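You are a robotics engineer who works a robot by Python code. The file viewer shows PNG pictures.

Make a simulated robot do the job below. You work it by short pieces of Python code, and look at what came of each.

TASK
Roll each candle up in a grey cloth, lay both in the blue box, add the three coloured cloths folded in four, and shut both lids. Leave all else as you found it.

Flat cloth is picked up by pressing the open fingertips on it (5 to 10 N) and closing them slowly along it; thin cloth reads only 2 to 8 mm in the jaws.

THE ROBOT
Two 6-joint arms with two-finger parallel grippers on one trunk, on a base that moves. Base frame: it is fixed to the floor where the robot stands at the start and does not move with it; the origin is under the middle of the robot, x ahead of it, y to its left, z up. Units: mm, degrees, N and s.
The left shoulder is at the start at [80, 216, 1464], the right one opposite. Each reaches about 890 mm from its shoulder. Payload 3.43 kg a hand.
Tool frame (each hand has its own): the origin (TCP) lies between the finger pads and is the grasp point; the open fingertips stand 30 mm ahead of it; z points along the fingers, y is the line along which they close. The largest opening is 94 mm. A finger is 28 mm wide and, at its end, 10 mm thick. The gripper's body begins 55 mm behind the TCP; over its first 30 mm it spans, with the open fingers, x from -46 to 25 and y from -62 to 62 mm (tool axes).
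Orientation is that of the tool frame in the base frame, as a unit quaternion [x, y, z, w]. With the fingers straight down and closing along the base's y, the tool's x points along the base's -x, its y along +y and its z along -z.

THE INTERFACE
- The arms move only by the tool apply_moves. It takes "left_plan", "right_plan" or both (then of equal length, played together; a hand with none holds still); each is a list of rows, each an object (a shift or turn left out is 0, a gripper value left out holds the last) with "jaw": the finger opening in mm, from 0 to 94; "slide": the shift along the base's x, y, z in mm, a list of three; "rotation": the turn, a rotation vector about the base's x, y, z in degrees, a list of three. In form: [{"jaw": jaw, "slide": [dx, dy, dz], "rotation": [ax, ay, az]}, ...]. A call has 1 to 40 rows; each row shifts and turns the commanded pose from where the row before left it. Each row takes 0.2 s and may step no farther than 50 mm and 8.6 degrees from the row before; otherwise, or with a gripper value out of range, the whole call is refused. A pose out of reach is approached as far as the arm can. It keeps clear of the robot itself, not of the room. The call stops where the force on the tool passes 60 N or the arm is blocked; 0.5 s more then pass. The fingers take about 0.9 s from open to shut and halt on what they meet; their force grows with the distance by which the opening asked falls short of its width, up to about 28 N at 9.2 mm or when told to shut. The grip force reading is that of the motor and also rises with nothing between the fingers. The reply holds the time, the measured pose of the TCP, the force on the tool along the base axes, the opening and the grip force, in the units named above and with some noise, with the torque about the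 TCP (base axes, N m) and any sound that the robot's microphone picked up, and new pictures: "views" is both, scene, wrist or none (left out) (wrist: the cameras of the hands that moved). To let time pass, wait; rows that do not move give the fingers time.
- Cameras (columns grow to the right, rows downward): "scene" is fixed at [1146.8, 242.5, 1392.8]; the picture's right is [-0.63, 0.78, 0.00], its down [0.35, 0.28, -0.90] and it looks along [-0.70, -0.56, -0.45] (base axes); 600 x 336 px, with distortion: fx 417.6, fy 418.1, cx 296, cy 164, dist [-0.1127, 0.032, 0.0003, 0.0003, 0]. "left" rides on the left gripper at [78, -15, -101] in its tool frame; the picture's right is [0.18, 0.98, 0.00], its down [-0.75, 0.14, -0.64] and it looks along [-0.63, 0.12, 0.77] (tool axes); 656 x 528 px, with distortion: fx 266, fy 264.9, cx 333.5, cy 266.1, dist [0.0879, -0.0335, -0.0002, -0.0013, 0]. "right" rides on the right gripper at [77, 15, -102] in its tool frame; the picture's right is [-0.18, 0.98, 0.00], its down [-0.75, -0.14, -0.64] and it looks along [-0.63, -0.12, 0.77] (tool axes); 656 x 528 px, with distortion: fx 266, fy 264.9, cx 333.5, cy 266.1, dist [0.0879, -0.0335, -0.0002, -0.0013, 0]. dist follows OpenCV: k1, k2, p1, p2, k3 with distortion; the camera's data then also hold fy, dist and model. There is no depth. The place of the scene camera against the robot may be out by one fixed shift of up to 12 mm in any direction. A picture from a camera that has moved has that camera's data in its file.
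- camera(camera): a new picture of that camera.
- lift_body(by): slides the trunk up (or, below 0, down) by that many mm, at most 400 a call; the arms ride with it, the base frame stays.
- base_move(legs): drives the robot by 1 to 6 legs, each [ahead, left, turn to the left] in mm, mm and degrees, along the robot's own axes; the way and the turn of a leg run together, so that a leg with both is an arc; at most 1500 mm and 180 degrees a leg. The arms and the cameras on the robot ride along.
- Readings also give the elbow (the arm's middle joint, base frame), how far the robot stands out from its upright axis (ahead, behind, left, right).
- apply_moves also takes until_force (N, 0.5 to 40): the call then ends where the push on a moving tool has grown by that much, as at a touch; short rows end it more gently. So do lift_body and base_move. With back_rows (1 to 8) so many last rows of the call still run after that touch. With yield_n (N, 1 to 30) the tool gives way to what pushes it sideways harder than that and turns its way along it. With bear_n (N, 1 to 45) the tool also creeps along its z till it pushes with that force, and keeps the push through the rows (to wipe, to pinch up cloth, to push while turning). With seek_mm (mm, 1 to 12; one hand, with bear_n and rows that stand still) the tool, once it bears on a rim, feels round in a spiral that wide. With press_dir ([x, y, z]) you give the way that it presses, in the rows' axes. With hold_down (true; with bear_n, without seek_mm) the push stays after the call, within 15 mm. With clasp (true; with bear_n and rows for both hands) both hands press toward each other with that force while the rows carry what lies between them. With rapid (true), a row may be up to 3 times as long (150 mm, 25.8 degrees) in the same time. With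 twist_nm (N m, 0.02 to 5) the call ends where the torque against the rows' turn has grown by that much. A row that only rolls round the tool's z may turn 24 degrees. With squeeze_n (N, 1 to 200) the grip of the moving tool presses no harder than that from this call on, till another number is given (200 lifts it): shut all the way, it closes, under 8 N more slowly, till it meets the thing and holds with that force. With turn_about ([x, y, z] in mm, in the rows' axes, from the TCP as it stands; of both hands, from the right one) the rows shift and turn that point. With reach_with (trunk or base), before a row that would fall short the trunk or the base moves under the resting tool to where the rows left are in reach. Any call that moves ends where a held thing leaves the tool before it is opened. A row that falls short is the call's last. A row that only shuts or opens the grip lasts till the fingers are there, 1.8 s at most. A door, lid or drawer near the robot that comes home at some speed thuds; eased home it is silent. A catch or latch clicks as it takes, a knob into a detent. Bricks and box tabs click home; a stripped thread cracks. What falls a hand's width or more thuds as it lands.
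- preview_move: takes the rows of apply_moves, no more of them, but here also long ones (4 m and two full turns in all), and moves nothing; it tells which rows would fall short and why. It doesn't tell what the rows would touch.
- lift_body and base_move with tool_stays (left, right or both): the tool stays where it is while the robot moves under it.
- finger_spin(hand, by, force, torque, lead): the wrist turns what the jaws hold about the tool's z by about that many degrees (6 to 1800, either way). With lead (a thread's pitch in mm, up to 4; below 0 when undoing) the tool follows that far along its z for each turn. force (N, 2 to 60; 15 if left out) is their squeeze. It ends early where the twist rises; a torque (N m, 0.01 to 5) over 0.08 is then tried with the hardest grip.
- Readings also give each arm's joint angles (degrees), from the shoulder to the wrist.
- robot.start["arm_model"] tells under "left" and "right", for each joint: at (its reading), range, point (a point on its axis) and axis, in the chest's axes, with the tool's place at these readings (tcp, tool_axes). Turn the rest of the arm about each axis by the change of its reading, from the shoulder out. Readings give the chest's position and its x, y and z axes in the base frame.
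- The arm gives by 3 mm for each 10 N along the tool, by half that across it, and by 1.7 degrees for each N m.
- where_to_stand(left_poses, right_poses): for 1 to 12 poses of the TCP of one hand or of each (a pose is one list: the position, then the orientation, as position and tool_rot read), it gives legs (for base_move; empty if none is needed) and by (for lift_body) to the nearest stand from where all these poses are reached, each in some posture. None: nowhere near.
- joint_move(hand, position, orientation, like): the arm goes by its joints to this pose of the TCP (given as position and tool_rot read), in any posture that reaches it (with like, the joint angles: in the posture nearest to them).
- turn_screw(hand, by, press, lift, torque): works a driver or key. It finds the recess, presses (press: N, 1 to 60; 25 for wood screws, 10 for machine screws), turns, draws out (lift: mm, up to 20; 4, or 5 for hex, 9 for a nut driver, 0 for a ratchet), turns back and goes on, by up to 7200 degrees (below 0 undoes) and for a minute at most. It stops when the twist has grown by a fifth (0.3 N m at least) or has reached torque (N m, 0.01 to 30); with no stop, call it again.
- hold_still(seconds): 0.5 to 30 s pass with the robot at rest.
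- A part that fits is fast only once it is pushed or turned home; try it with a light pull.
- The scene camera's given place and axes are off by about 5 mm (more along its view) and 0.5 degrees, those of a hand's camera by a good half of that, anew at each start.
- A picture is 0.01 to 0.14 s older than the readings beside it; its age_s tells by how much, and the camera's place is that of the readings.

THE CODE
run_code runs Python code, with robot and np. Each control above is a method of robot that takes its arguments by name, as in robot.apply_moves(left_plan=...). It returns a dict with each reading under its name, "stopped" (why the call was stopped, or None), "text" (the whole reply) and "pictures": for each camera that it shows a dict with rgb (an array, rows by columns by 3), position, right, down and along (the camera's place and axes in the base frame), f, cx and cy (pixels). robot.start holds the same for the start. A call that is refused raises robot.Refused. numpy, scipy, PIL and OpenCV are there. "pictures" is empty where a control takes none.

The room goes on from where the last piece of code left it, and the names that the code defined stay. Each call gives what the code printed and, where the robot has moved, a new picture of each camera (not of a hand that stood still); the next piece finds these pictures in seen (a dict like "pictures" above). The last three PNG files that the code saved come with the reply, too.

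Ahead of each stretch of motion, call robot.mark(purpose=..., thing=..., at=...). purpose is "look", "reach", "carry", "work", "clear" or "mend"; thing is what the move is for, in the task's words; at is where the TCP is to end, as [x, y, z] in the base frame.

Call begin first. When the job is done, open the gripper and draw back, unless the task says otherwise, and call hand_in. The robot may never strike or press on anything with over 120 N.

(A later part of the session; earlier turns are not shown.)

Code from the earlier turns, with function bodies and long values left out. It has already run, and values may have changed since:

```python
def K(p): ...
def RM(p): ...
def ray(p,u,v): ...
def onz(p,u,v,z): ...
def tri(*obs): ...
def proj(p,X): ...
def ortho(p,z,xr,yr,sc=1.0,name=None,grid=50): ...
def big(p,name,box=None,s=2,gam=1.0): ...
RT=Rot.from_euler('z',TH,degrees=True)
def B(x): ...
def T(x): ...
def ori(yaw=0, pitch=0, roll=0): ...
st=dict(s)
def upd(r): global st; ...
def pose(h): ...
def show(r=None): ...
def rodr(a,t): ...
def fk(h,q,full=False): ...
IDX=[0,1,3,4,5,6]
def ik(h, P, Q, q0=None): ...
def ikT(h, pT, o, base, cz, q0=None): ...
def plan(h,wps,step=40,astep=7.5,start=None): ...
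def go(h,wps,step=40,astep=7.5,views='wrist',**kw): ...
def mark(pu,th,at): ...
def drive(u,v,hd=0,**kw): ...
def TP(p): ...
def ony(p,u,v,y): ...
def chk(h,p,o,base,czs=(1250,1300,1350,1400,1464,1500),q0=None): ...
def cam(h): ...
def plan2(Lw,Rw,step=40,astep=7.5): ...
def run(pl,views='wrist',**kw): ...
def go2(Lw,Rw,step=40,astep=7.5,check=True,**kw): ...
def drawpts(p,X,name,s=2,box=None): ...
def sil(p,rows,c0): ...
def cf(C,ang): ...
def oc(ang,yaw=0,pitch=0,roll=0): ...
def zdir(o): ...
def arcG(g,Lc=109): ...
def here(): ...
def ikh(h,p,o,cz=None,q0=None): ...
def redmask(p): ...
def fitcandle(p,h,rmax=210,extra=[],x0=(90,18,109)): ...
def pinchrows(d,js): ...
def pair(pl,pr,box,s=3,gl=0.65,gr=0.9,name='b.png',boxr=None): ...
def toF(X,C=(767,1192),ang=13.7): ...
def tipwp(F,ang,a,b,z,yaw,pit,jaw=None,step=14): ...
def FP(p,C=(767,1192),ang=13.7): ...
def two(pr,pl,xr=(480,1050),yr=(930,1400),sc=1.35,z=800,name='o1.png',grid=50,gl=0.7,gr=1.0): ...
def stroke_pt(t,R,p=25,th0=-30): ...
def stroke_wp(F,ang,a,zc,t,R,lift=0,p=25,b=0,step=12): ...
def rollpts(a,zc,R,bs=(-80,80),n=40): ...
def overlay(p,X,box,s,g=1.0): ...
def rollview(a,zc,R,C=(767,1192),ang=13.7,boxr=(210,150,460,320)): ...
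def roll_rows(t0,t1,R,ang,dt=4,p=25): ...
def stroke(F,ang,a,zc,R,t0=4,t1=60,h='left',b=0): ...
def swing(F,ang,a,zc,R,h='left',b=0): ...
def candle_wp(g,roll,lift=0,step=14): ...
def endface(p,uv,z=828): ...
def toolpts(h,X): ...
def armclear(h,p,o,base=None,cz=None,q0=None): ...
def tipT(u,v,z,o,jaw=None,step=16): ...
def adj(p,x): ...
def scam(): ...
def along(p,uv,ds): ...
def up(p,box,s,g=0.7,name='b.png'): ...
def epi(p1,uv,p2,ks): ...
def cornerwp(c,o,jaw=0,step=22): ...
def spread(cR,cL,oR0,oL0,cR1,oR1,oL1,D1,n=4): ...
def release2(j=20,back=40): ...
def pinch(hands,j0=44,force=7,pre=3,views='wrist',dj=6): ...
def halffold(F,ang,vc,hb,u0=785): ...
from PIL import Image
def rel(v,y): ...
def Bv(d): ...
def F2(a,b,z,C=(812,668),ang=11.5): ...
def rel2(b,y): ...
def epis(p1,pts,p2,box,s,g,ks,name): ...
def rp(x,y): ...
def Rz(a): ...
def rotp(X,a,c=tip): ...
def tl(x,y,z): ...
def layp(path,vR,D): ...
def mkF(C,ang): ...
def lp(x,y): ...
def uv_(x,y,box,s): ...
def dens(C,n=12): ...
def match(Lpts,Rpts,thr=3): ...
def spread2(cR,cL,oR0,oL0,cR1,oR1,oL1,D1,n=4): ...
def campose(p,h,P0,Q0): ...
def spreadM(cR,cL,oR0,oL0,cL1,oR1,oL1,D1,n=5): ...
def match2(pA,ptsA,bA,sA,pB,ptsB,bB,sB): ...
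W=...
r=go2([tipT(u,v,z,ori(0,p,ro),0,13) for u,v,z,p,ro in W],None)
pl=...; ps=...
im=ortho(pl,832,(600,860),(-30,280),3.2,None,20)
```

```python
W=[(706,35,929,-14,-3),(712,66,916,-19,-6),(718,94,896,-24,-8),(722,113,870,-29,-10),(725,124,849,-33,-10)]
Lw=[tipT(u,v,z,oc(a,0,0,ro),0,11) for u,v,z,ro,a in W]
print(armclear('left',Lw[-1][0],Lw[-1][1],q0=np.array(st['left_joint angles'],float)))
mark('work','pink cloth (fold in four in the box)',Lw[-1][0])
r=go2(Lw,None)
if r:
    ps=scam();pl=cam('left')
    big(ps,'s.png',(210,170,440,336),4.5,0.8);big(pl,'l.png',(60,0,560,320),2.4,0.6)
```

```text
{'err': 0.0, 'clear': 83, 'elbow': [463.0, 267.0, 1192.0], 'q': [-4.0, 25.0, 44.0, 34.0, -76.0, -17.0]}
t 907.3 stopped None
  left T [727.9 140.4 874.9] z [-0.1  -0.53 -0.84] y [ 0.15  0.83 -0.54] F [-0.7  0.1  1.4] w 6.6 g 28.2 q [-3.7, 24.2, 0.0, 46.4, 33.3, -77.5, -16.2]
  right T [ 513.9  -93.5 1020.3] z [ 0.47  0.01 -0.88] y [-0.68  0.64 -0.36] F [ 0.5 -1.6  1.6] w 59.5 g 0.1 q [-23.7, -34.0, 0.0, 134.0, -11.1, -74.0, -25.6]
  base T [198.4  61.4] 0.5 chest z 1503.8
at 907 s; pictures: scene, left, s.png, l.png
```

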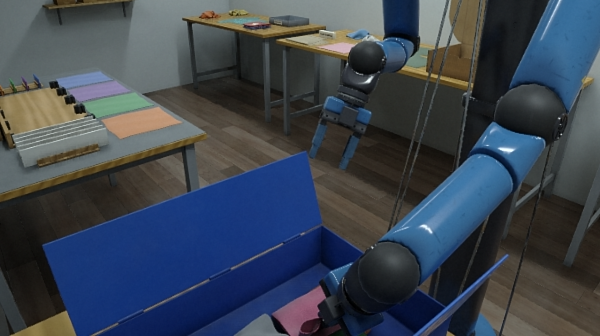

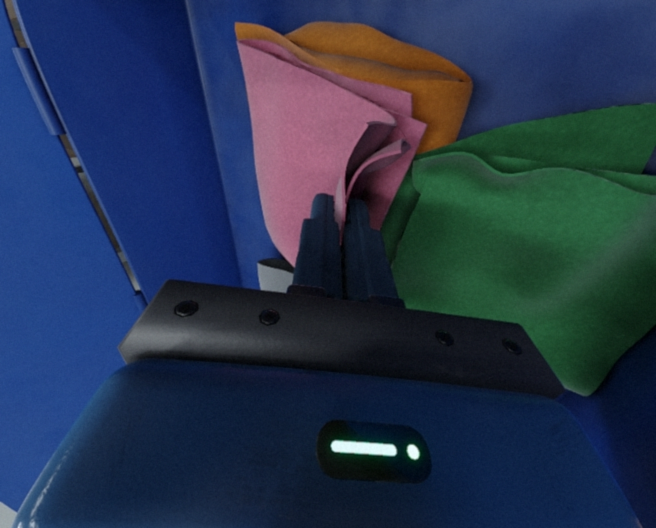

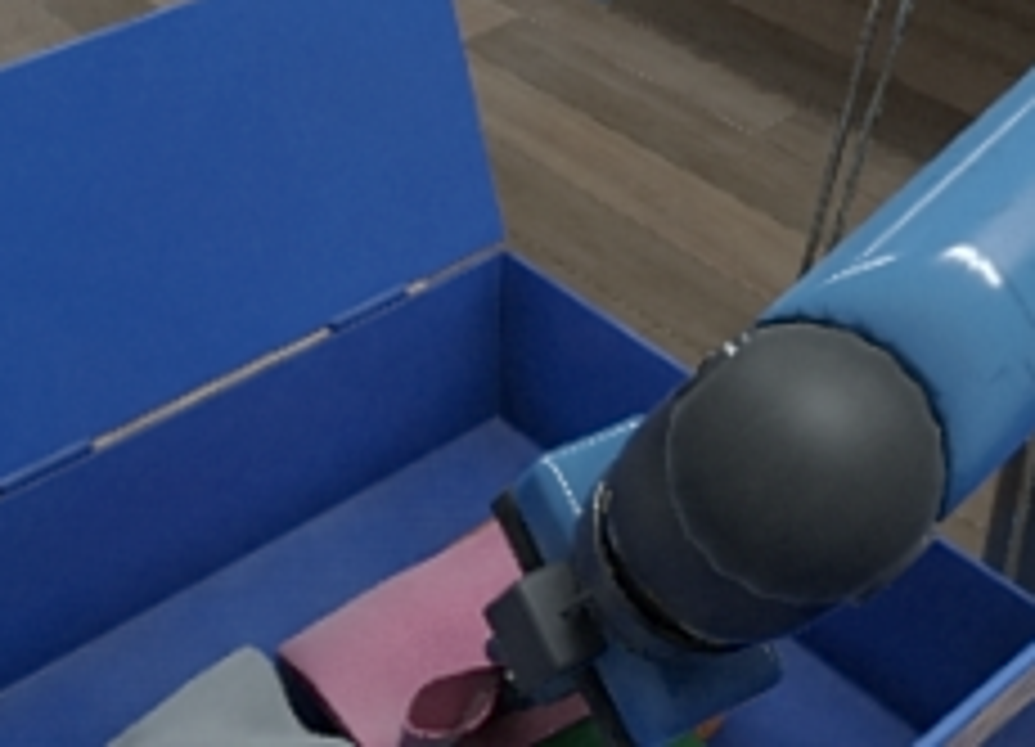

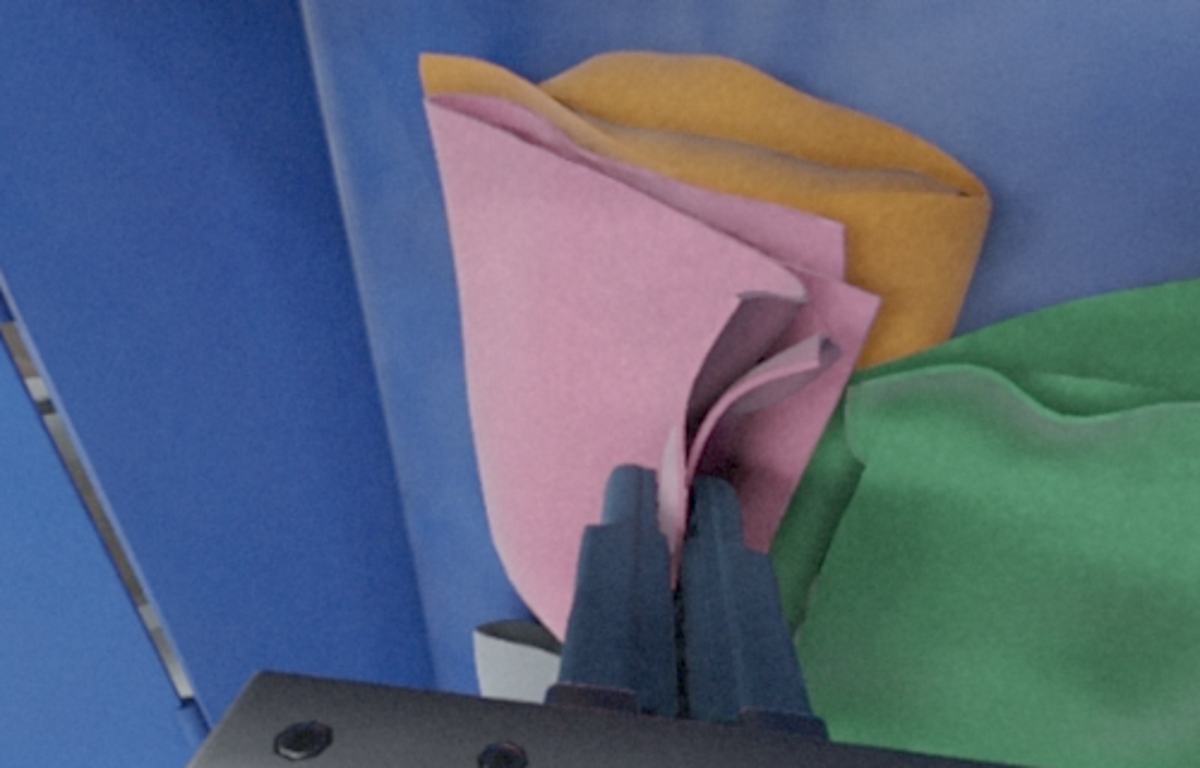

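```python
for nm,(x,y,z) in dict(nearTop=(426,124,832),nearLow=(411,93,826),foldnear=(238,41,835),foldfar=(272,240,835),orange=(471,80,820),endmid=(385,225,832)).items(): print(nm,onz(pl,x,y,z).round())
print(tri((pl,238,41),(ps,319.5,285.3)))
print('foldfar',onz(ps,272,314.5,830).round())
```

```text
nearTop [675. 159. 832.]
nearLow [665. 147. 826.]
foldnear [647.  51. 835.]
foldfar [765.  59. 835.]
orange [659. 170. 820.]
endmid [727. 148. 832.]
(array([645.2,  23.7, 806. ]), [2.7, 2.7])
foldfar [779.  45. 830.]
at 907 s; pictures: none, as the robot has not moved
```

```python
mark('clear','pink cloth',[722,125,985])
Lw=[tipT(725,125,850,oc(-10,0,0,-33),20,8),tipT(725,126,851,oc(-10,0,0,-33),22,8),tipT(726,128,853,oc(-10,0,0,-32),22,8),tipT(729,146,862,oc(-10,0,0,-25),22,10),tipT(732,164,874,oc(-10,0,0,-17),22,12),tipT(728,150,915,oc(-8,0,0,-8),40,25),([722,122,985],oc(-5,0,0,0),70,30)]
for w in Lw[3:6]: print(armclear('left',w[0],w[1],q0=np.array(st['left_joint angles'],float))['clear'])
r=go2(Lw,None)
if r:
    ps=scam();pl=cam('left')
    big(ps,'s.png',(210,170,440,336),4.5,0.8)
    im=ortho(pl,835,(600,860),(-30,290),3.4,None,20)
    Image.fromarray((255*(im/255.)**0.65).astype(np.uint8)).save('o1.png')
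```

```text
94
113
153
t 910.6 stopped None
  left T [723.  121.  984.2] z [ 0. -0. -1.] y [ 0.08  1.   -0.  ] F [-0.3  0.8  1. ] w 69.6 g 0.1 q [-19.6, 18.4, 0.0, 81.4, 0.1, -99.6, 14.3]
  right T [ 513.8  -93.9 1020.3] z [ 0.47  0.01 -0.88] y [-0.68  0.64 -0.36] F [ 0.1 -2.6  1.8] w 59.5 g 0.1 q [-23.7, -34.0, 0.0, 134.0, -11.1, -74.0, -25.6]
  base T [198.3  61.4] 0.5 chest z 1503.8
at 911 s; pictures: scene, left, s.png, o1.png
```

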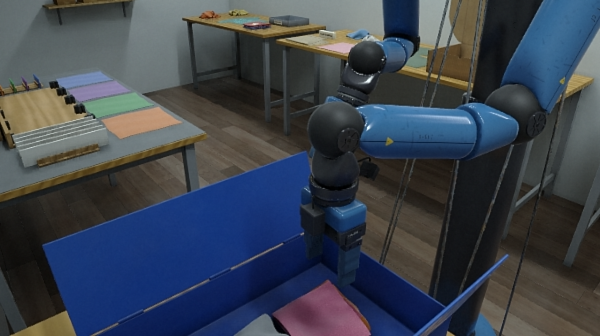

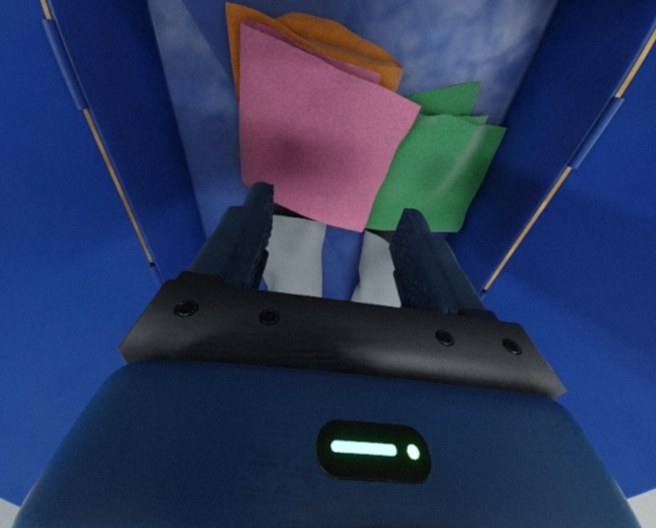

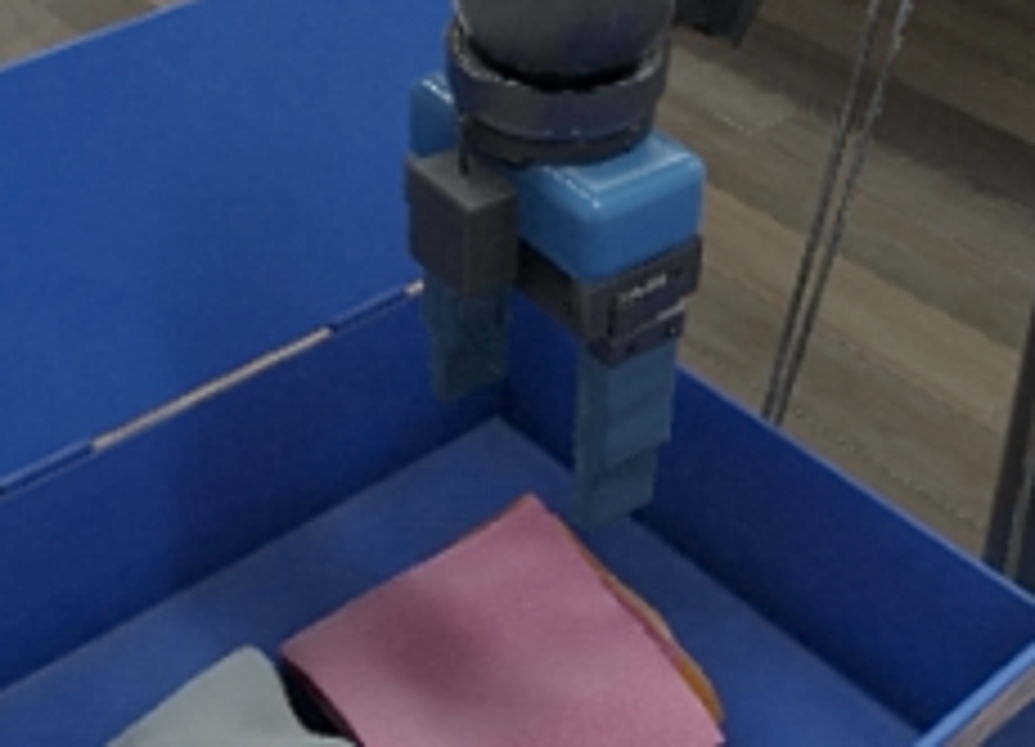

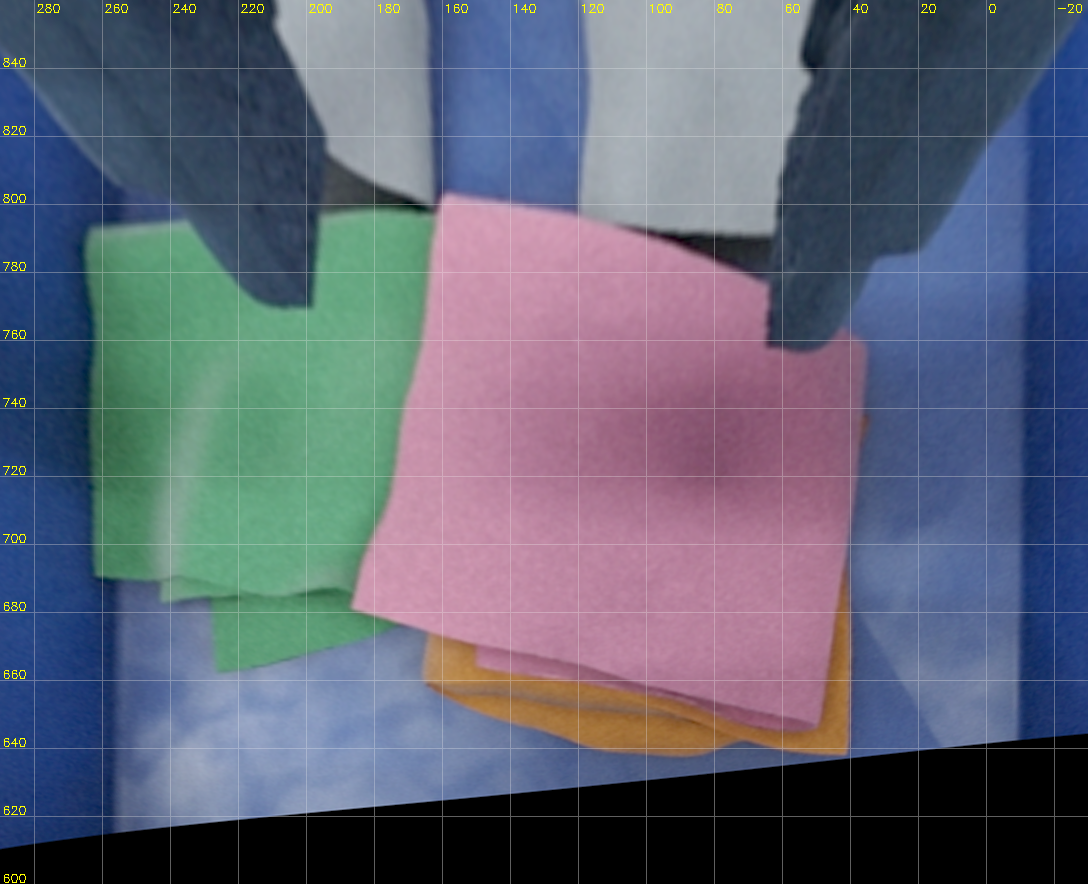

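```python
mark('reach','right lid of the blue box',[715,-74,1105])
r=go2([([745,100,1060],ori(0,16,0),70,30)],None)
pl=cam('left');PLb=pl
big(pl,'l.png',(100,0,600,330),2.6,0.6)
r=go2([([725,10,1105],ori(0,10,-4),56,30),([715,-74,1110],ori(0,6,-4),50,30)],None)
if r:
    ps=scam();pl=cam('left')
    big(ps,'s.png',(130,60,440,336),3.6,0.8);big(pl,'l2.png',(100,0,600,330),2.4,0.6)
```

```text
t 912.3 stopped None
  left T [ 744.8  101.3 1059.9] z [ 0.27  0.   -0.96] y [-0.  1.  0.] F [-1.3 -0.6  0.2] w 69.6 g 0.1 q [-23.5, 16.5, 0.0, 96.6, -6.3, -98.4, 21.4]
  right T [ 513.9  -93.6 1020.3] z [ 0.47  0.01 -0.88] y [-0.68  0.64 -0.36] F [-0.1 -2.2  1.1] w 59.5 g 0.1 q [-23.7, -34.0, 0.0, 134.0, -11.1, -74.0, -25.6]
  base T [198.3  61.4] 0.5 chest z 1503.8
t 914.3 stopped None
  left T [ 714.2  -75.  1110.7] z [ 0.11 -0.07 -0.99] y [ 0.    1.   -0.07] F [-1.4 -0.2  0.7] w 49.6 g 0.0 q [-39.7, 32.7, 0.0, 81.3, -1.1, -106.6, 38.9]
  right T [ 513.9  -93.7 1020.3] z [ 0.47  0.01 -0.88] y [-0.68  0.64 -0.36] F [ 0.5 -1.7  0. ] w 59.5 g 0.1 q [-23.7, -34.0, 0.0, 134.0, -11.1, -74.0, -25.6]
  base T [198.3  61.4] 0.5 chest z 1503.8
at 914 s; pictures: scene, left, l.png, s.png, l2.png
```

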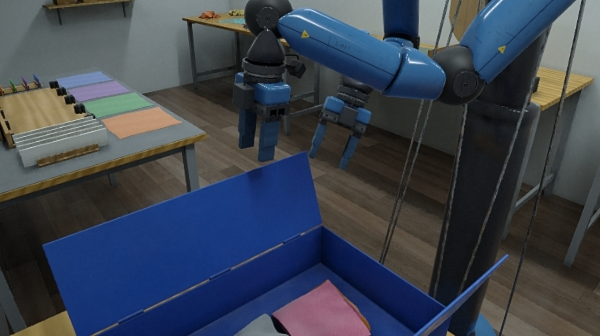

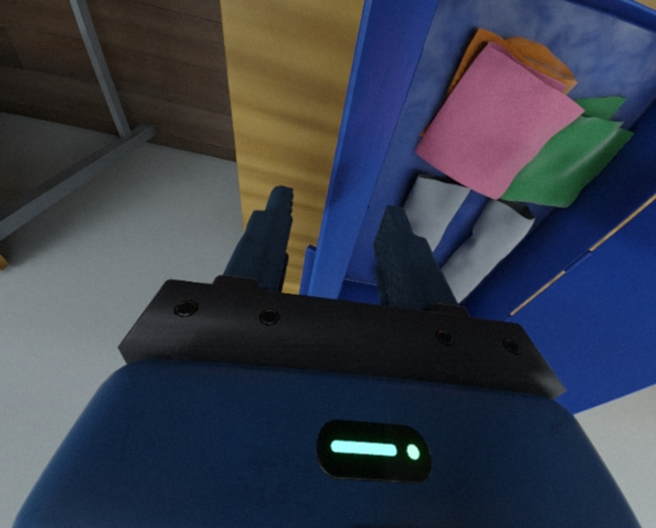

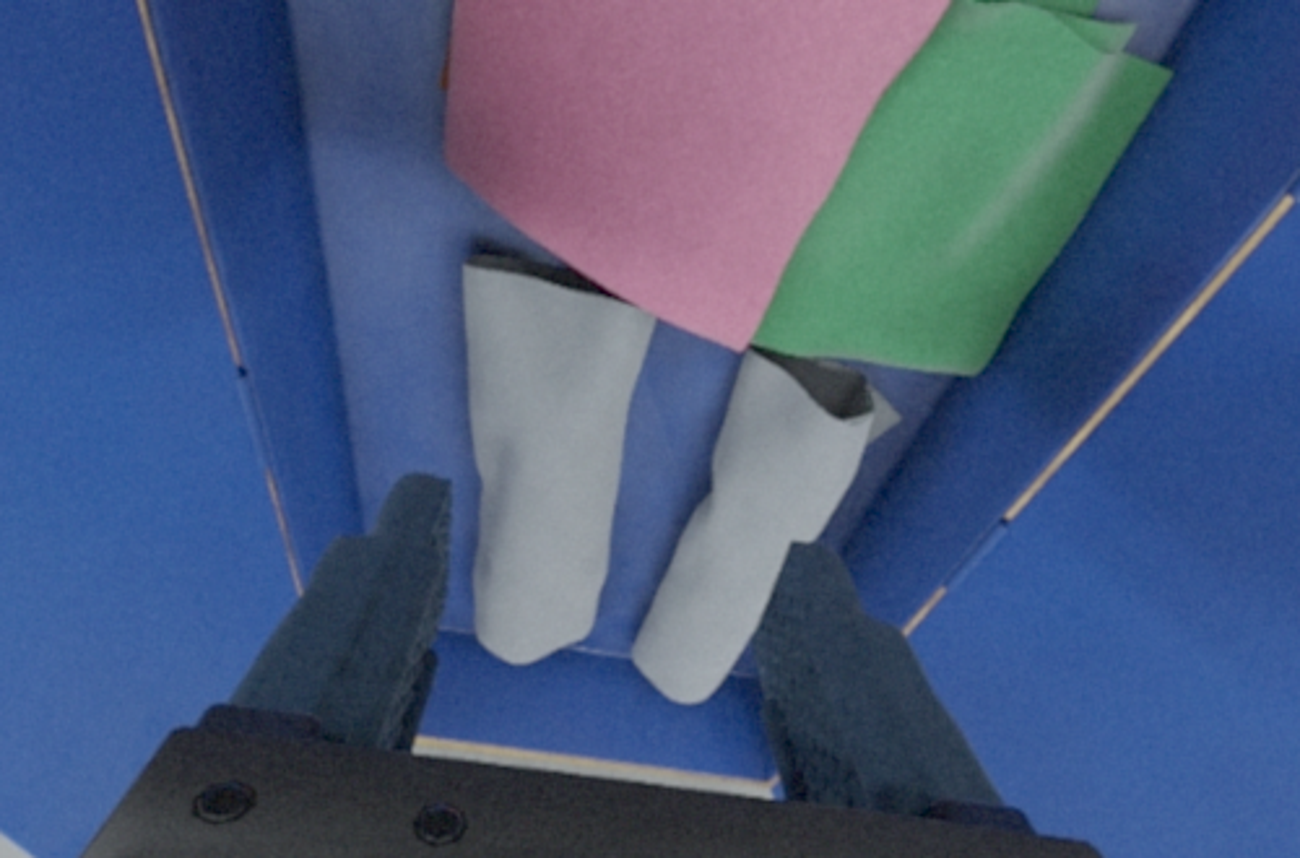

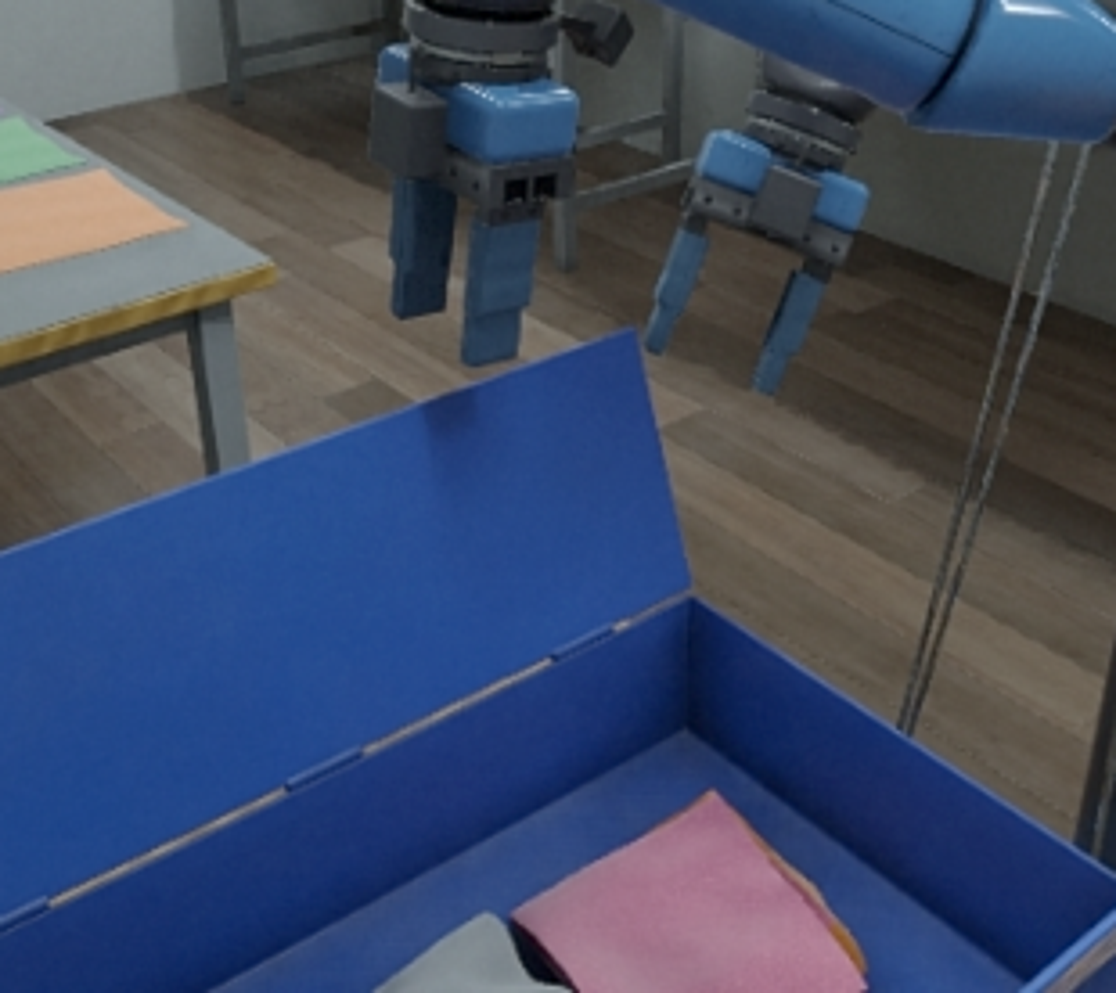

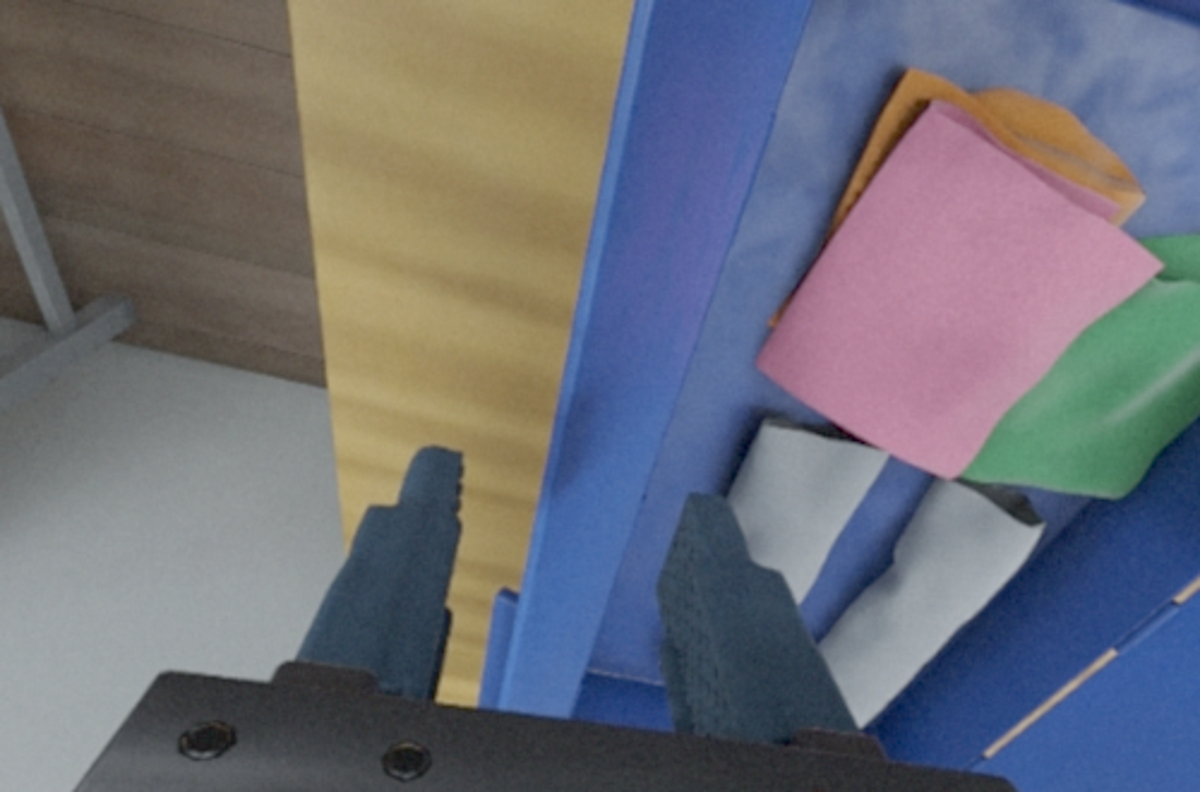

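```python
for x,y in [(369,0),(347,110),(329,190),(311,280)]: print(onz(pl,x,y,1046).round(1))
for x,y in [(438,0),(400,120),(368,207)]: print('h',onz(pl,x,y,900).round(1))
print('hingeL',onz(pl,656,196,900).round(1),onz(pl,511,316,900).round(1))
print('handle',onz(pl,310,246,1020).round(),onz(pl,310,246,1030).round())
# lid edge height from the scene camera, on the plane v=-82
for x,y in [(306,151),(250,171),(43,245)]:
    o,d=ray(ps,x,y);print((o+d*(-82-o[1])/d[1]).round())
```

```text
[ 632.   -81.4 1046. ]
[ 671.9  -81.8 1046. ]
[ 719.2  -83.5 1046. ]
[ 812.2  -84.4 1046. ]
h [627.  -27.4 900. ]
h [711.3 -25.7 900. ]
h [816.4 -29.1 900. ]
hingeL [732.4 276.4 900. ] [979.2 277.  900. ]
handle [ 795.  -91. 1020.] [ 786.  -91. 1030.]
[ 589.  -82. 1044.]
[ 723.  -82. 1045.]
[1068.  -82. 1049.]
at 914 s; pictures: none, as the robot has not moved
```

```python
def lidwp(side,th,ph,u,jaw,hv,depth=24,R=156,step=14,pitch=0):
    s=1 if side=='right' else -1
    t=np.radians(th);p=np.radians(ph);m=np.radians(90-th-ph)
    E=np.array([hv+s*R*np.cos(t),900+R*np.sin(t)]);z=np.array([-s*np.sin(p),-np.cos(p)]);y=np.array([s*np.cos(p),-np.sin(p)])
    c=E+depth*z-0.5*depth*np.tan(m)*y
    return tipT(u,c[0],c[1],ori(0,pitch,-s*ph),jaw,step)
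mark('reach','right lid of the blue box',[715,-78,1052])
Lw=[tipT(718,-80,1052,ori(0,3,-3),44,25),lidwp('right',110.6,3,718,36,-27)]
r=go2(Lw,None,views='none')
Lw=[lidwp('right',th,ph,718,26,-27) for th,ph in [(104,4),(95,5),(85,9),(75,15)]]
mark('work','right lid (shut)',Lw[-1][0])
r=go2(Lw,None)
ps=scam();pl=cam('left')
big(ps,'s.png',(0,60,540,336),2.4,0.8);big(pl,'l2.png',(100,0,600,330),2,0.6)
```

```text
t 915.7 stopped None
  left T [ 719.   -76.  1051.5] z [-0.   -0.06 -1.  ] y [-0.    1.   -0.06] F [-0.7  0.3  1.1] w 36.1 g 0.0 q [-38.2, 34.9, 0.0, 66.9, 2.7, -100.0, 38.4]
  right T [ 514.2  -93.6 1020.2] z [ 0.47  0.01 -0.88] y [-0.68  0.64 -0.36] F [ 0.2 -1.9 -0.6] w 59.5 g 0.0 q [-23.7, -34.0, 0.0, 134.0, -11.1, -74.0, -25.6]
  base T [198.4  61.4] 0.5 chest z 1503.8
t 917.9 stopped None
  left T [ 717.6   15.7 1056.6] z [ 0.   -0.26 -0.97] y [ 0.    0.97 -0.26] F [-0.   0.7  1.1] w 26.2 g 0.0 q [-25.8, 22.4, 0.0, 87.2, 13.8, -102.6, 29.0]
  right T [ 513.9  -93.6 1020.3] z [ 0.47  0.01 -0.88] y [-0.68  0.64 -0.36] F [-0.5 -2.2  0.2] w 59.5 g 0.0 q [-23.7, -34.0, 0.0, 134.0, -11.1, -74.0, -25.6]
  base T [198.4  61.4] 0.5 chest z 1503.8
at 918 s; pictures: scene, left, s.png, l2.png
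```

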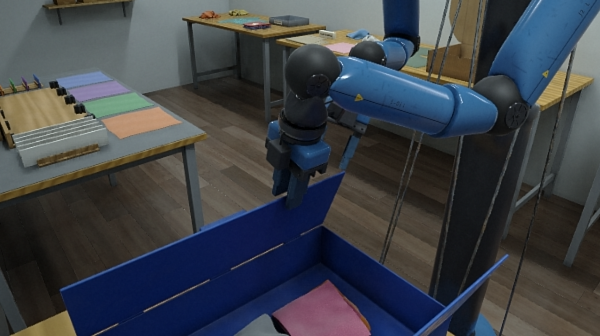

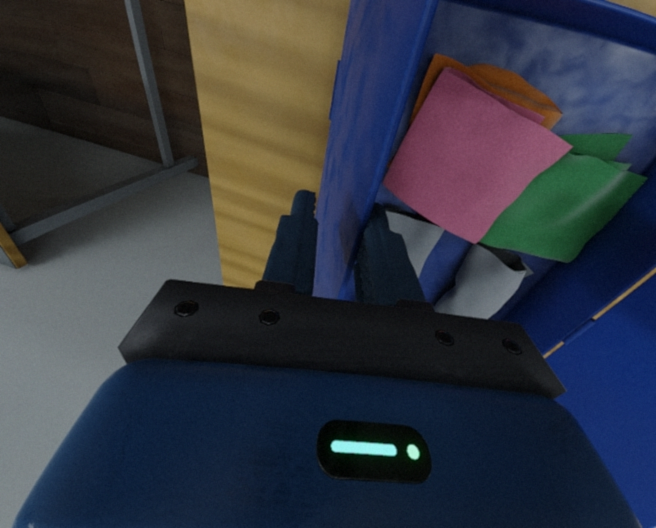

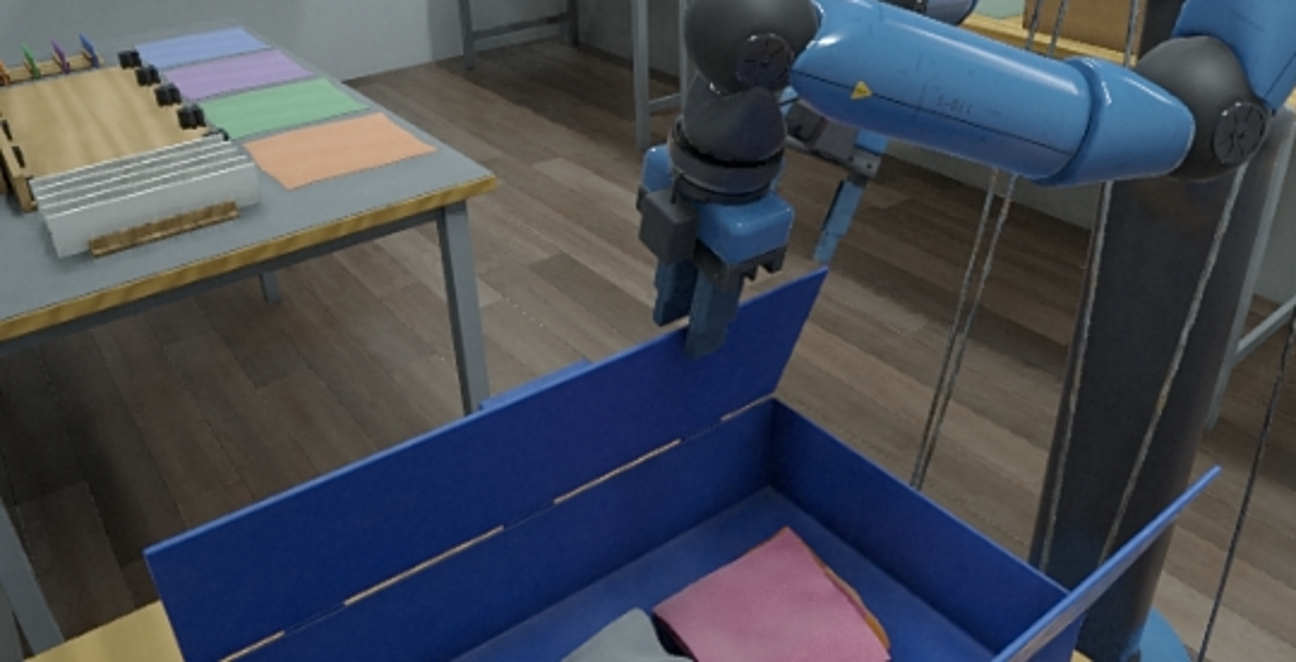

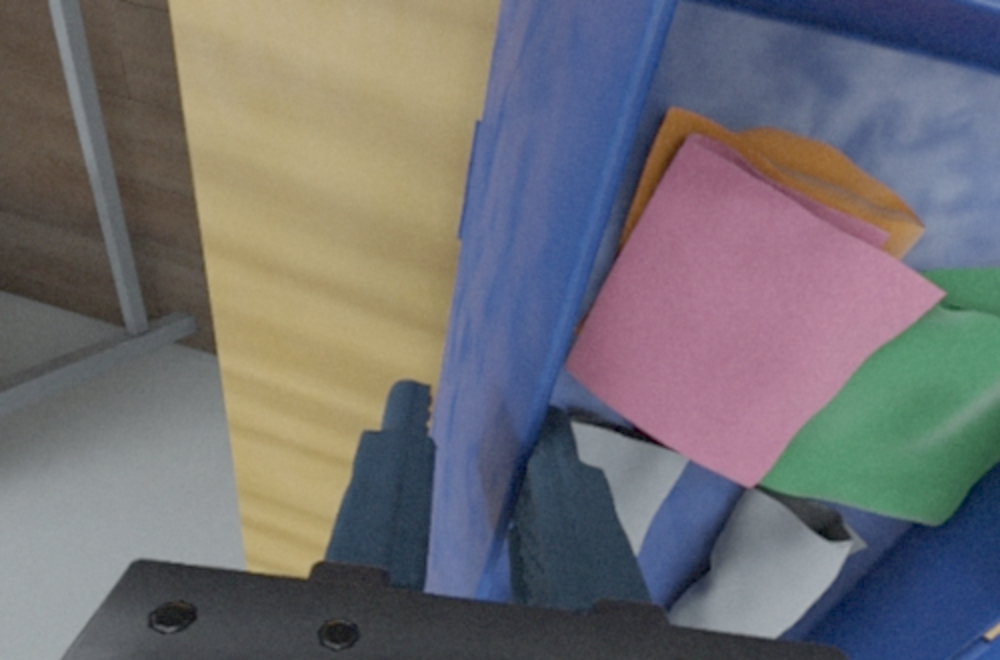

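```python
show()
Lw=[lidwp('right',th,ph,718,j,-27,step=s) for th,ph,j,s in [(62,23,26,16),(48,31,26,16),(34,37,28,16),(22,40,32,14),(12,42,36,10),(5,42,40,7),(1,42,44,5)]]
for w in Lw[2:]: print(w[0].round(),armclear('left',w[0],w[1],q0=np.array(st['left_joint angles'],float)))
mark('work','right lid (shut)',Lw[-1][0])
r=go2(Lw,None)
if r:
    print([l for l in r['text'].split('\n') if 'sound' in l.lower() or 'hear' in l.lower() or 'thud' in l.lower() or 'click' in l.lower()])
    ps=scam();pl=cam('left')
    big(ps,'s.png',(0,60,540,336),2.4,0.8);big(pl,'l2.png',(100,0,600,330),2,0.6)
```

```text
t 917.9 stopped None
  left T [ 717.6   15.7 1056.6] z [ 0.   -0.26 -0.97] y [ 0.    0.97 -0.26] F [-0.   0.7  1.1] w 26.2 g 0.0 q [-25.8, 22.4, 0.0, 87.2, 13.8, -102.6, 29.0]
  right T [ 513.9  -93.6 1020.3] z [ 0.47  0.01 -0.88] y [-0.68  0.64 -0.36] F [-0.5 -2.2  0.2] w 59.5 g 0.0 q [-23.7, -34.0, 0.0, 134.0, -11.1, -74.0, -25.6]
  base T [198.4  61.4] 0.5 chest z 1503.8
[718. 103. 995.] {'err': 0.0, 'clear': 135, 'elbow': [401.0, 263.0, 1162.0], 'q': [-7.0, 14.0, 82.0, 37.0, -91.0, 9.0]}
[718. 117. 967.] {'err': 0.0, 'clear': 110, 'elbow': [401.0, 269.0, 1162.0], 'q': [-4.0, 14.0, 76.0, 40.0, -87.0, 3.0]}
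[718. 123. 943.] {'err': 0.0, 'clear': 89, 'elbow': [406.0, 273.0, 1164.0], 'q': [-3.0, 15.0, 69.0, 42.0, -84.0, -2.0]}
[718. 124. 926.] {'err': 0.0, 'clear': 79, 'elbow': [411.0, 273.0, 1166.0], 'q': [-3.0, 16.0, 65.0, 42.0, -82.0, -5.0]}
[718. 123. 916.] {'err': 0.0, 'clear': 76, 'elbow': [414.0, 273.0, 1167.0], 'q': [-3.0, 16.0, 62.0, 43.0, -80.0, -6.0]}
t 922.2 stopped None
  left T [718.1 123.4 916.9] z [ 0.   -0.67 -0.74] y [-0.    0.74 -0.67] F [-0.7  0.2  4.7] w 44.7 g 0.5 q [-2.4, 15.7, 0.0, 63.4, 42.7, -80.7, -5.8]
  right T [ 513.6  -93.5 1020.4] z [ 0.47  0.01 -0.88] y [-0.68  0.64 -0.36] F [-0.5 -2.1  0.1] w 59.5 g 0.0 q [-23.7, -34.0, 0.0, 134.0, -11.1, -74.0, -25.6]
  base T [198.4  61.4] 0.5 chest z 1503.9
[]
at 922 s; pictures: scene, left, s.png, l2.png
```

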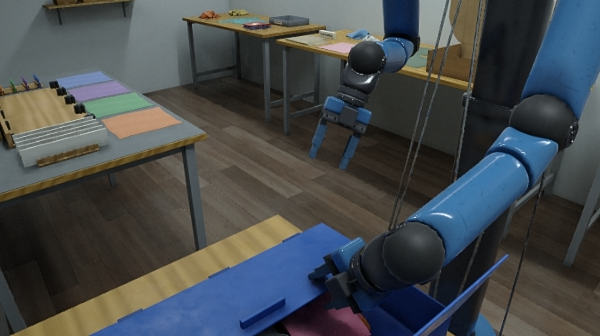

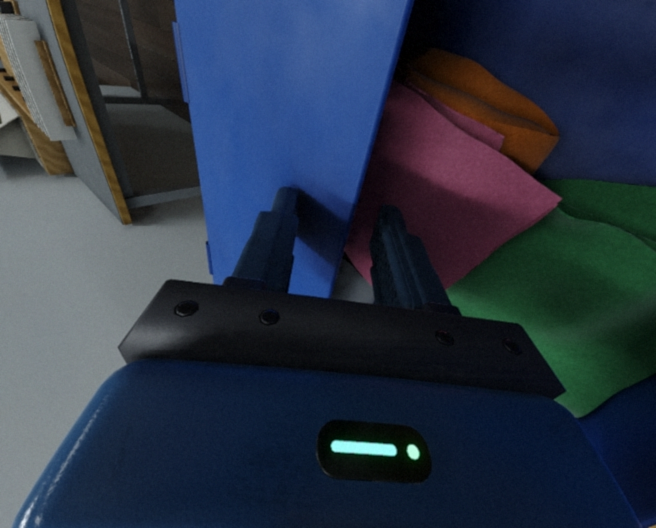

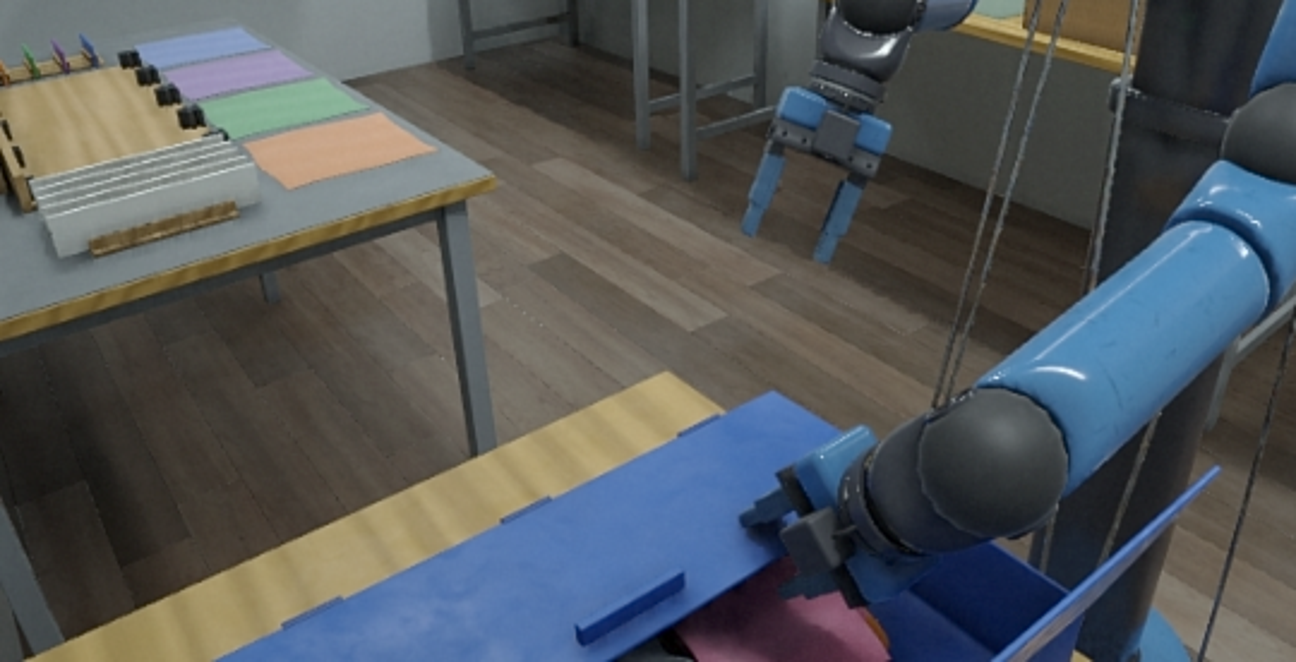

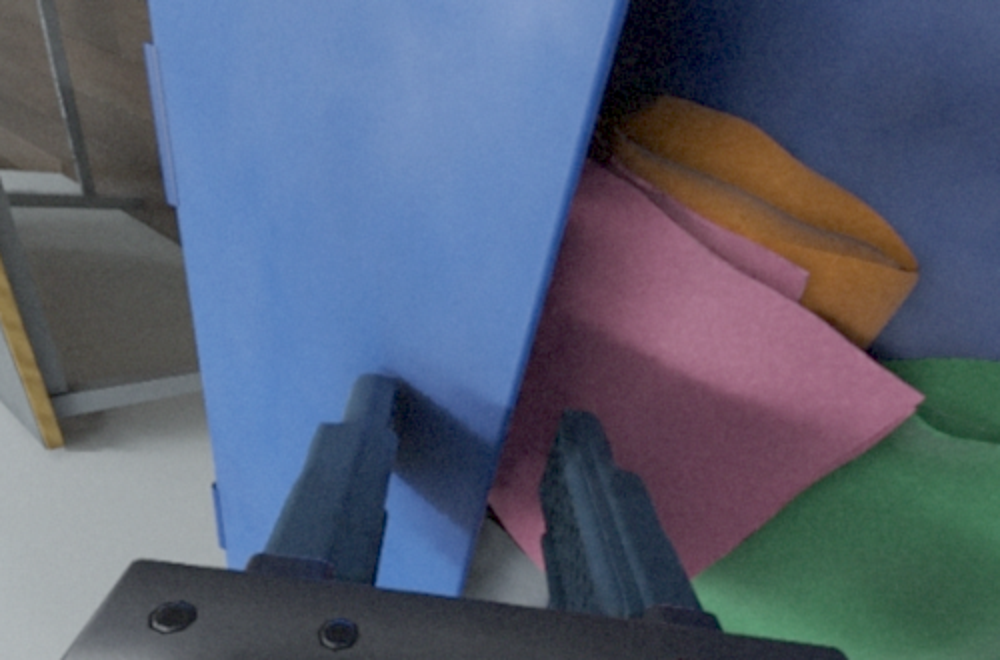

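```python
ps=scam();pl=cam('left')
big(ps,'s.png',(220,280,320,336),10,0.7)
P,Q=pose('left');R_=RT.inv()*Q
print('upper fingertip',T(P)+R_.apply([0,-22.3,30]))
for x,y in [(413,0),(375,135),(331,297)]: print('edge',onz(pl,x,y,905).round(1))
for x,y in [(174,0),(195,145),(213,280)]: print('hinge side',onz(pl,x,y,907).round(1))
for x,y in [(241.7,328.8),(285.4,306.7)]: 
    X=onz(ps,x,y,907);print('handle foot',X.round(1))
for (x,y),uu in [((240.4,320.8),0),((285,298.3),1)]:
    for z in (922,927,932): print('top',z,onz(ps,x,y,z).round(1))
print('scene edge',onz(ps,262,335,905).round(1),onz(ps,322,293,905).round(1),'corner',onz(ps,322,222.5,907).round(1))
```

```text
upper fingertip [718.15670239  86.7323752  909.56017378]
edge [630.5 120.6 905. ]
edge [666.7 119.9 905. ]
edge [759.7 119.6 905. ]
hinge side [645.2 -21.5 907. ]
hinge side [718.9 -22.4 907. ]
hinge side [855.8 -25.3 907. ]
handle foot [871.1  98.5 907. ]
handle foot [794.4 105.4 907. ]
top 922 [870.8  96.6 922. ]
top 927 [873.  100.7 927. ]
top 932 [875.2 104.7 932. ]
top 922 [792.9 102.9 922. ]
top 927 [795.9 106.9 927. ]
top 932 [799.  110.9 932. ]
scene edge [853.9 125.3 905. ] [729.5 118.9 905. ] corner [595.7 -24.7 907. ]
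at 922 s; pictures: s.png
```

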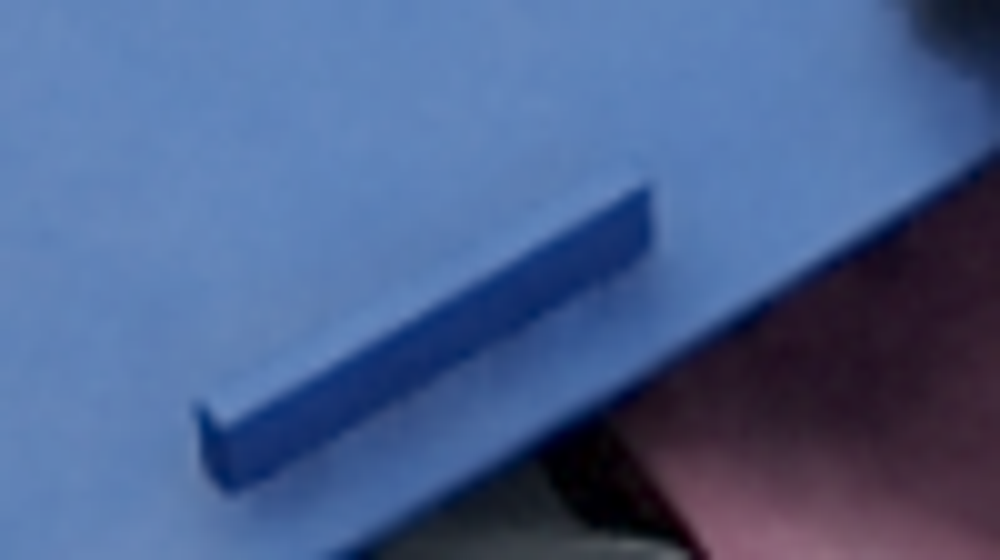

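```python
HV,HZ=279.,904.
def hwp(th,ph,u,jaw,n=7.0,r=128.,step=14,pitch=0):
    t=np.radians(th);a=np.array([-np.cos(t),np.sin(t)]);nn=np.array([np.sin(t),np.cos(t)])
    c=np.array([HV,HZ])+r*a+n*nn
    return tipT(u,c[0],c[1],ori(0,pitch,-ph),jaw,step)
print(st['trunk travel left (down, up)'])
for base,cz in [((198,61),1503),((198,61),1400),((270,130),1503),((270,130),1430),((270,200),1450),((250,230),1450)]:
    q=np.array([10,15,0,70,80,-95,-10.]);out=[]
    for th,ph,n in [(110,102,60),(110,102,7),(90,90,7),(60,60,7),(30,30,7),(0,0,7)]:
        w=hwp(th,ph,812,0,n)
        q,e=ikT('left',w[0],w[1],base,cz,q);out.append((q[IDX].round().astype(int).tolist(),round(float(e),1)))
    print(base,cz);[print('   ',o) for o in out]
```

```text
[-835.0, 5.0]
(198, 61) 1503
    ([34, 43, 12, 79, -111, -34], 128.4)
    ([29, 43, 12, 82, -110, -34], 101.9)
    ([25, 46, 12, 75, -105, -35], 57.8)
    ([16, 38, 40, 57, -97, -19], 0.0)
    ([1, 31, 60, 30, -91, -1], 0.0)
    ([-13, 35, 46, 0, -82, 13], 0.0)
(198, 61) 1400
    ([33, 50, 11, 84, -115, -28], 75.8)
    ([28, 49, 12, 86, -115, -27], 48.3)
    ([25, 52, 12, 79, -111, -28], 7.9)
    ([16, 34, 65, 61, -108, 0], 0.0)
    ([1, 32, 77, 32, -107, 8], 0.0)
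    ([-13, 33, 68, 0, -102, 13], 0.0)
(270, 130) 1503
    ([31, 38, 12, 79, -114, -39], 68.2)
    ([26, 38, 12, 82, -113, -39], 43.4)
    ([21, 38, 19, 78, -107, -36], 0.0)
    ([10, 19, 72, 60, -98, -5], 0.0)
    ([-7, 18, 80, 30, -94, 10], 0.0)
    ([-23, 25, 64, 0, -89, 23], 0.0)
(270, 130) 1430
    ([30, 47, 2, 79, -115, -40], 32.5)
    ([25, 47, 2, 83, -115, -40], 8.1)
    ([20, 50, 2, 77, -110, -40], 38.8)
    ([10, 57, 2, 60, -94, -32], 105.3)
    ([-6, 62, 2, 34, -78, -9], 127.4)
    ([-23, 61, 2, 0, -72, 23], 88.8)
(270, 200) 1450
    ([23, 40, 12, 85, -114, -37], 17.5)
    ([17, 34, 25, 92, -111, -29], 0.0)
    ([13, 22, 57, 88, -103, -11], 0.0)
    ([1, 17, 83, 60, -96, 8], 0.0)
    ([-15, 21, 85, 29, -96, 21], 0.0)
    ([-30, 30, 65, 0, -95, 30], 0.0)
(250, 230) 1450
    ([19, 40, 12, 88, -110, -36], 22.3)
    ([13, 40, 12, 92, -107, -36], 3.3)
    ([9, 25, 52, 88, -99, -13], 0.0)
    ([-2, 21, 78, 60, -92, 9], 0.0)
    ([-18, 26, 78, 28, -93, 22], 0.0)
    ([-31, 37, 53, 0, -90, 31], 0.0)
at 922 s; pictures: none, as the robot has not moved
```

```python
for base,cz,pt in [((290,210),1503,15),((290,210),1460,15),((285,200),1503,22),((295,240),1470,12)]:
    q=np.array([10,15,0,70,80,-95,-10.]);out=[]
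    for th,ph,n in [(110,104,55),(110,110,7),(90,90,7),(60,60,7),(30,30,7),(0,0,7)]:
        w=hwp(th,ph,815,0,n,pitch=pt)
        q0_=q.copy();q0_[3]=max(q0_[3],50)
        q,e=ikT('left',w[0],w[1],base,cz,q0_);out.append((q[IDX].round().astype(int).tolist(),round(float(e),1)))
    print(base,cz,pt);[print('   ',o) for o in out]
print(st['stands out'])
```

```text
(290, 210) 1503 15
    ([24, 31, 12, 93, -105, -41], 8.5)
    ([17, 30, 12, 102, -104, -40], 3.7)
    ([13, 10, 65, 91, -88, -16], 0.0)
    ([-1, 4, 90, 59, -76, 4], 0.0)
    ([-20, 8, 92, 22, -75, 23], 0.0)
    ([-36, 19, 71, -9, -78, 36], 0.0)
(290, 210) 1460 15
    ([24, 20, 43, 98, -104, -22], 0.0)
    ([17, 16, 47, 107, -100, -20], 0.0)
    ([13, 7, 76, 90, -88, -7], 0.0)
    ([-1, 5, 97, 58, -80, 11], 0.0)
    ([-20, 9, 98, 22, -82, 26], 0.0)
    ([-36, 19, 79, -9, -86, 35], 0.0)
(285, 200) 1503 22
    ([25, 25, 24, 98, -100, -35], 0.0)
    ([18, 19, 32, 108, -98, -30], 0.0)
    ([14, 6, 70, 92, -82, -14], 0.0)
    ([-1, 1, 93, 58, -69, 4], 0.0)
    ([-20, 5, 95, 19, -68, 24], 0.0)
    ([-36, 15, 75, -13, -73, 38], 0.0)
(295, 240) 1470 12
    ([20, 21, 39, 98, -103, -26], 0.0)
    ([13, 18, 41, 107, -100, -25], 0.0)
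    ([9, 8, 73, 90, -87, -9], 0.0)
    ([-5, 6, 94, 57, -79, 12], 0.0)
    ([-23, 12, 94, 22, -82, 28], 0.0)
    ([-38, 23, 72, -7, -85, 38], 0.0)
[560.0, 410.0, 360.0, 360.0]
at 922 s; pictures: none, as the robot has not moved
```

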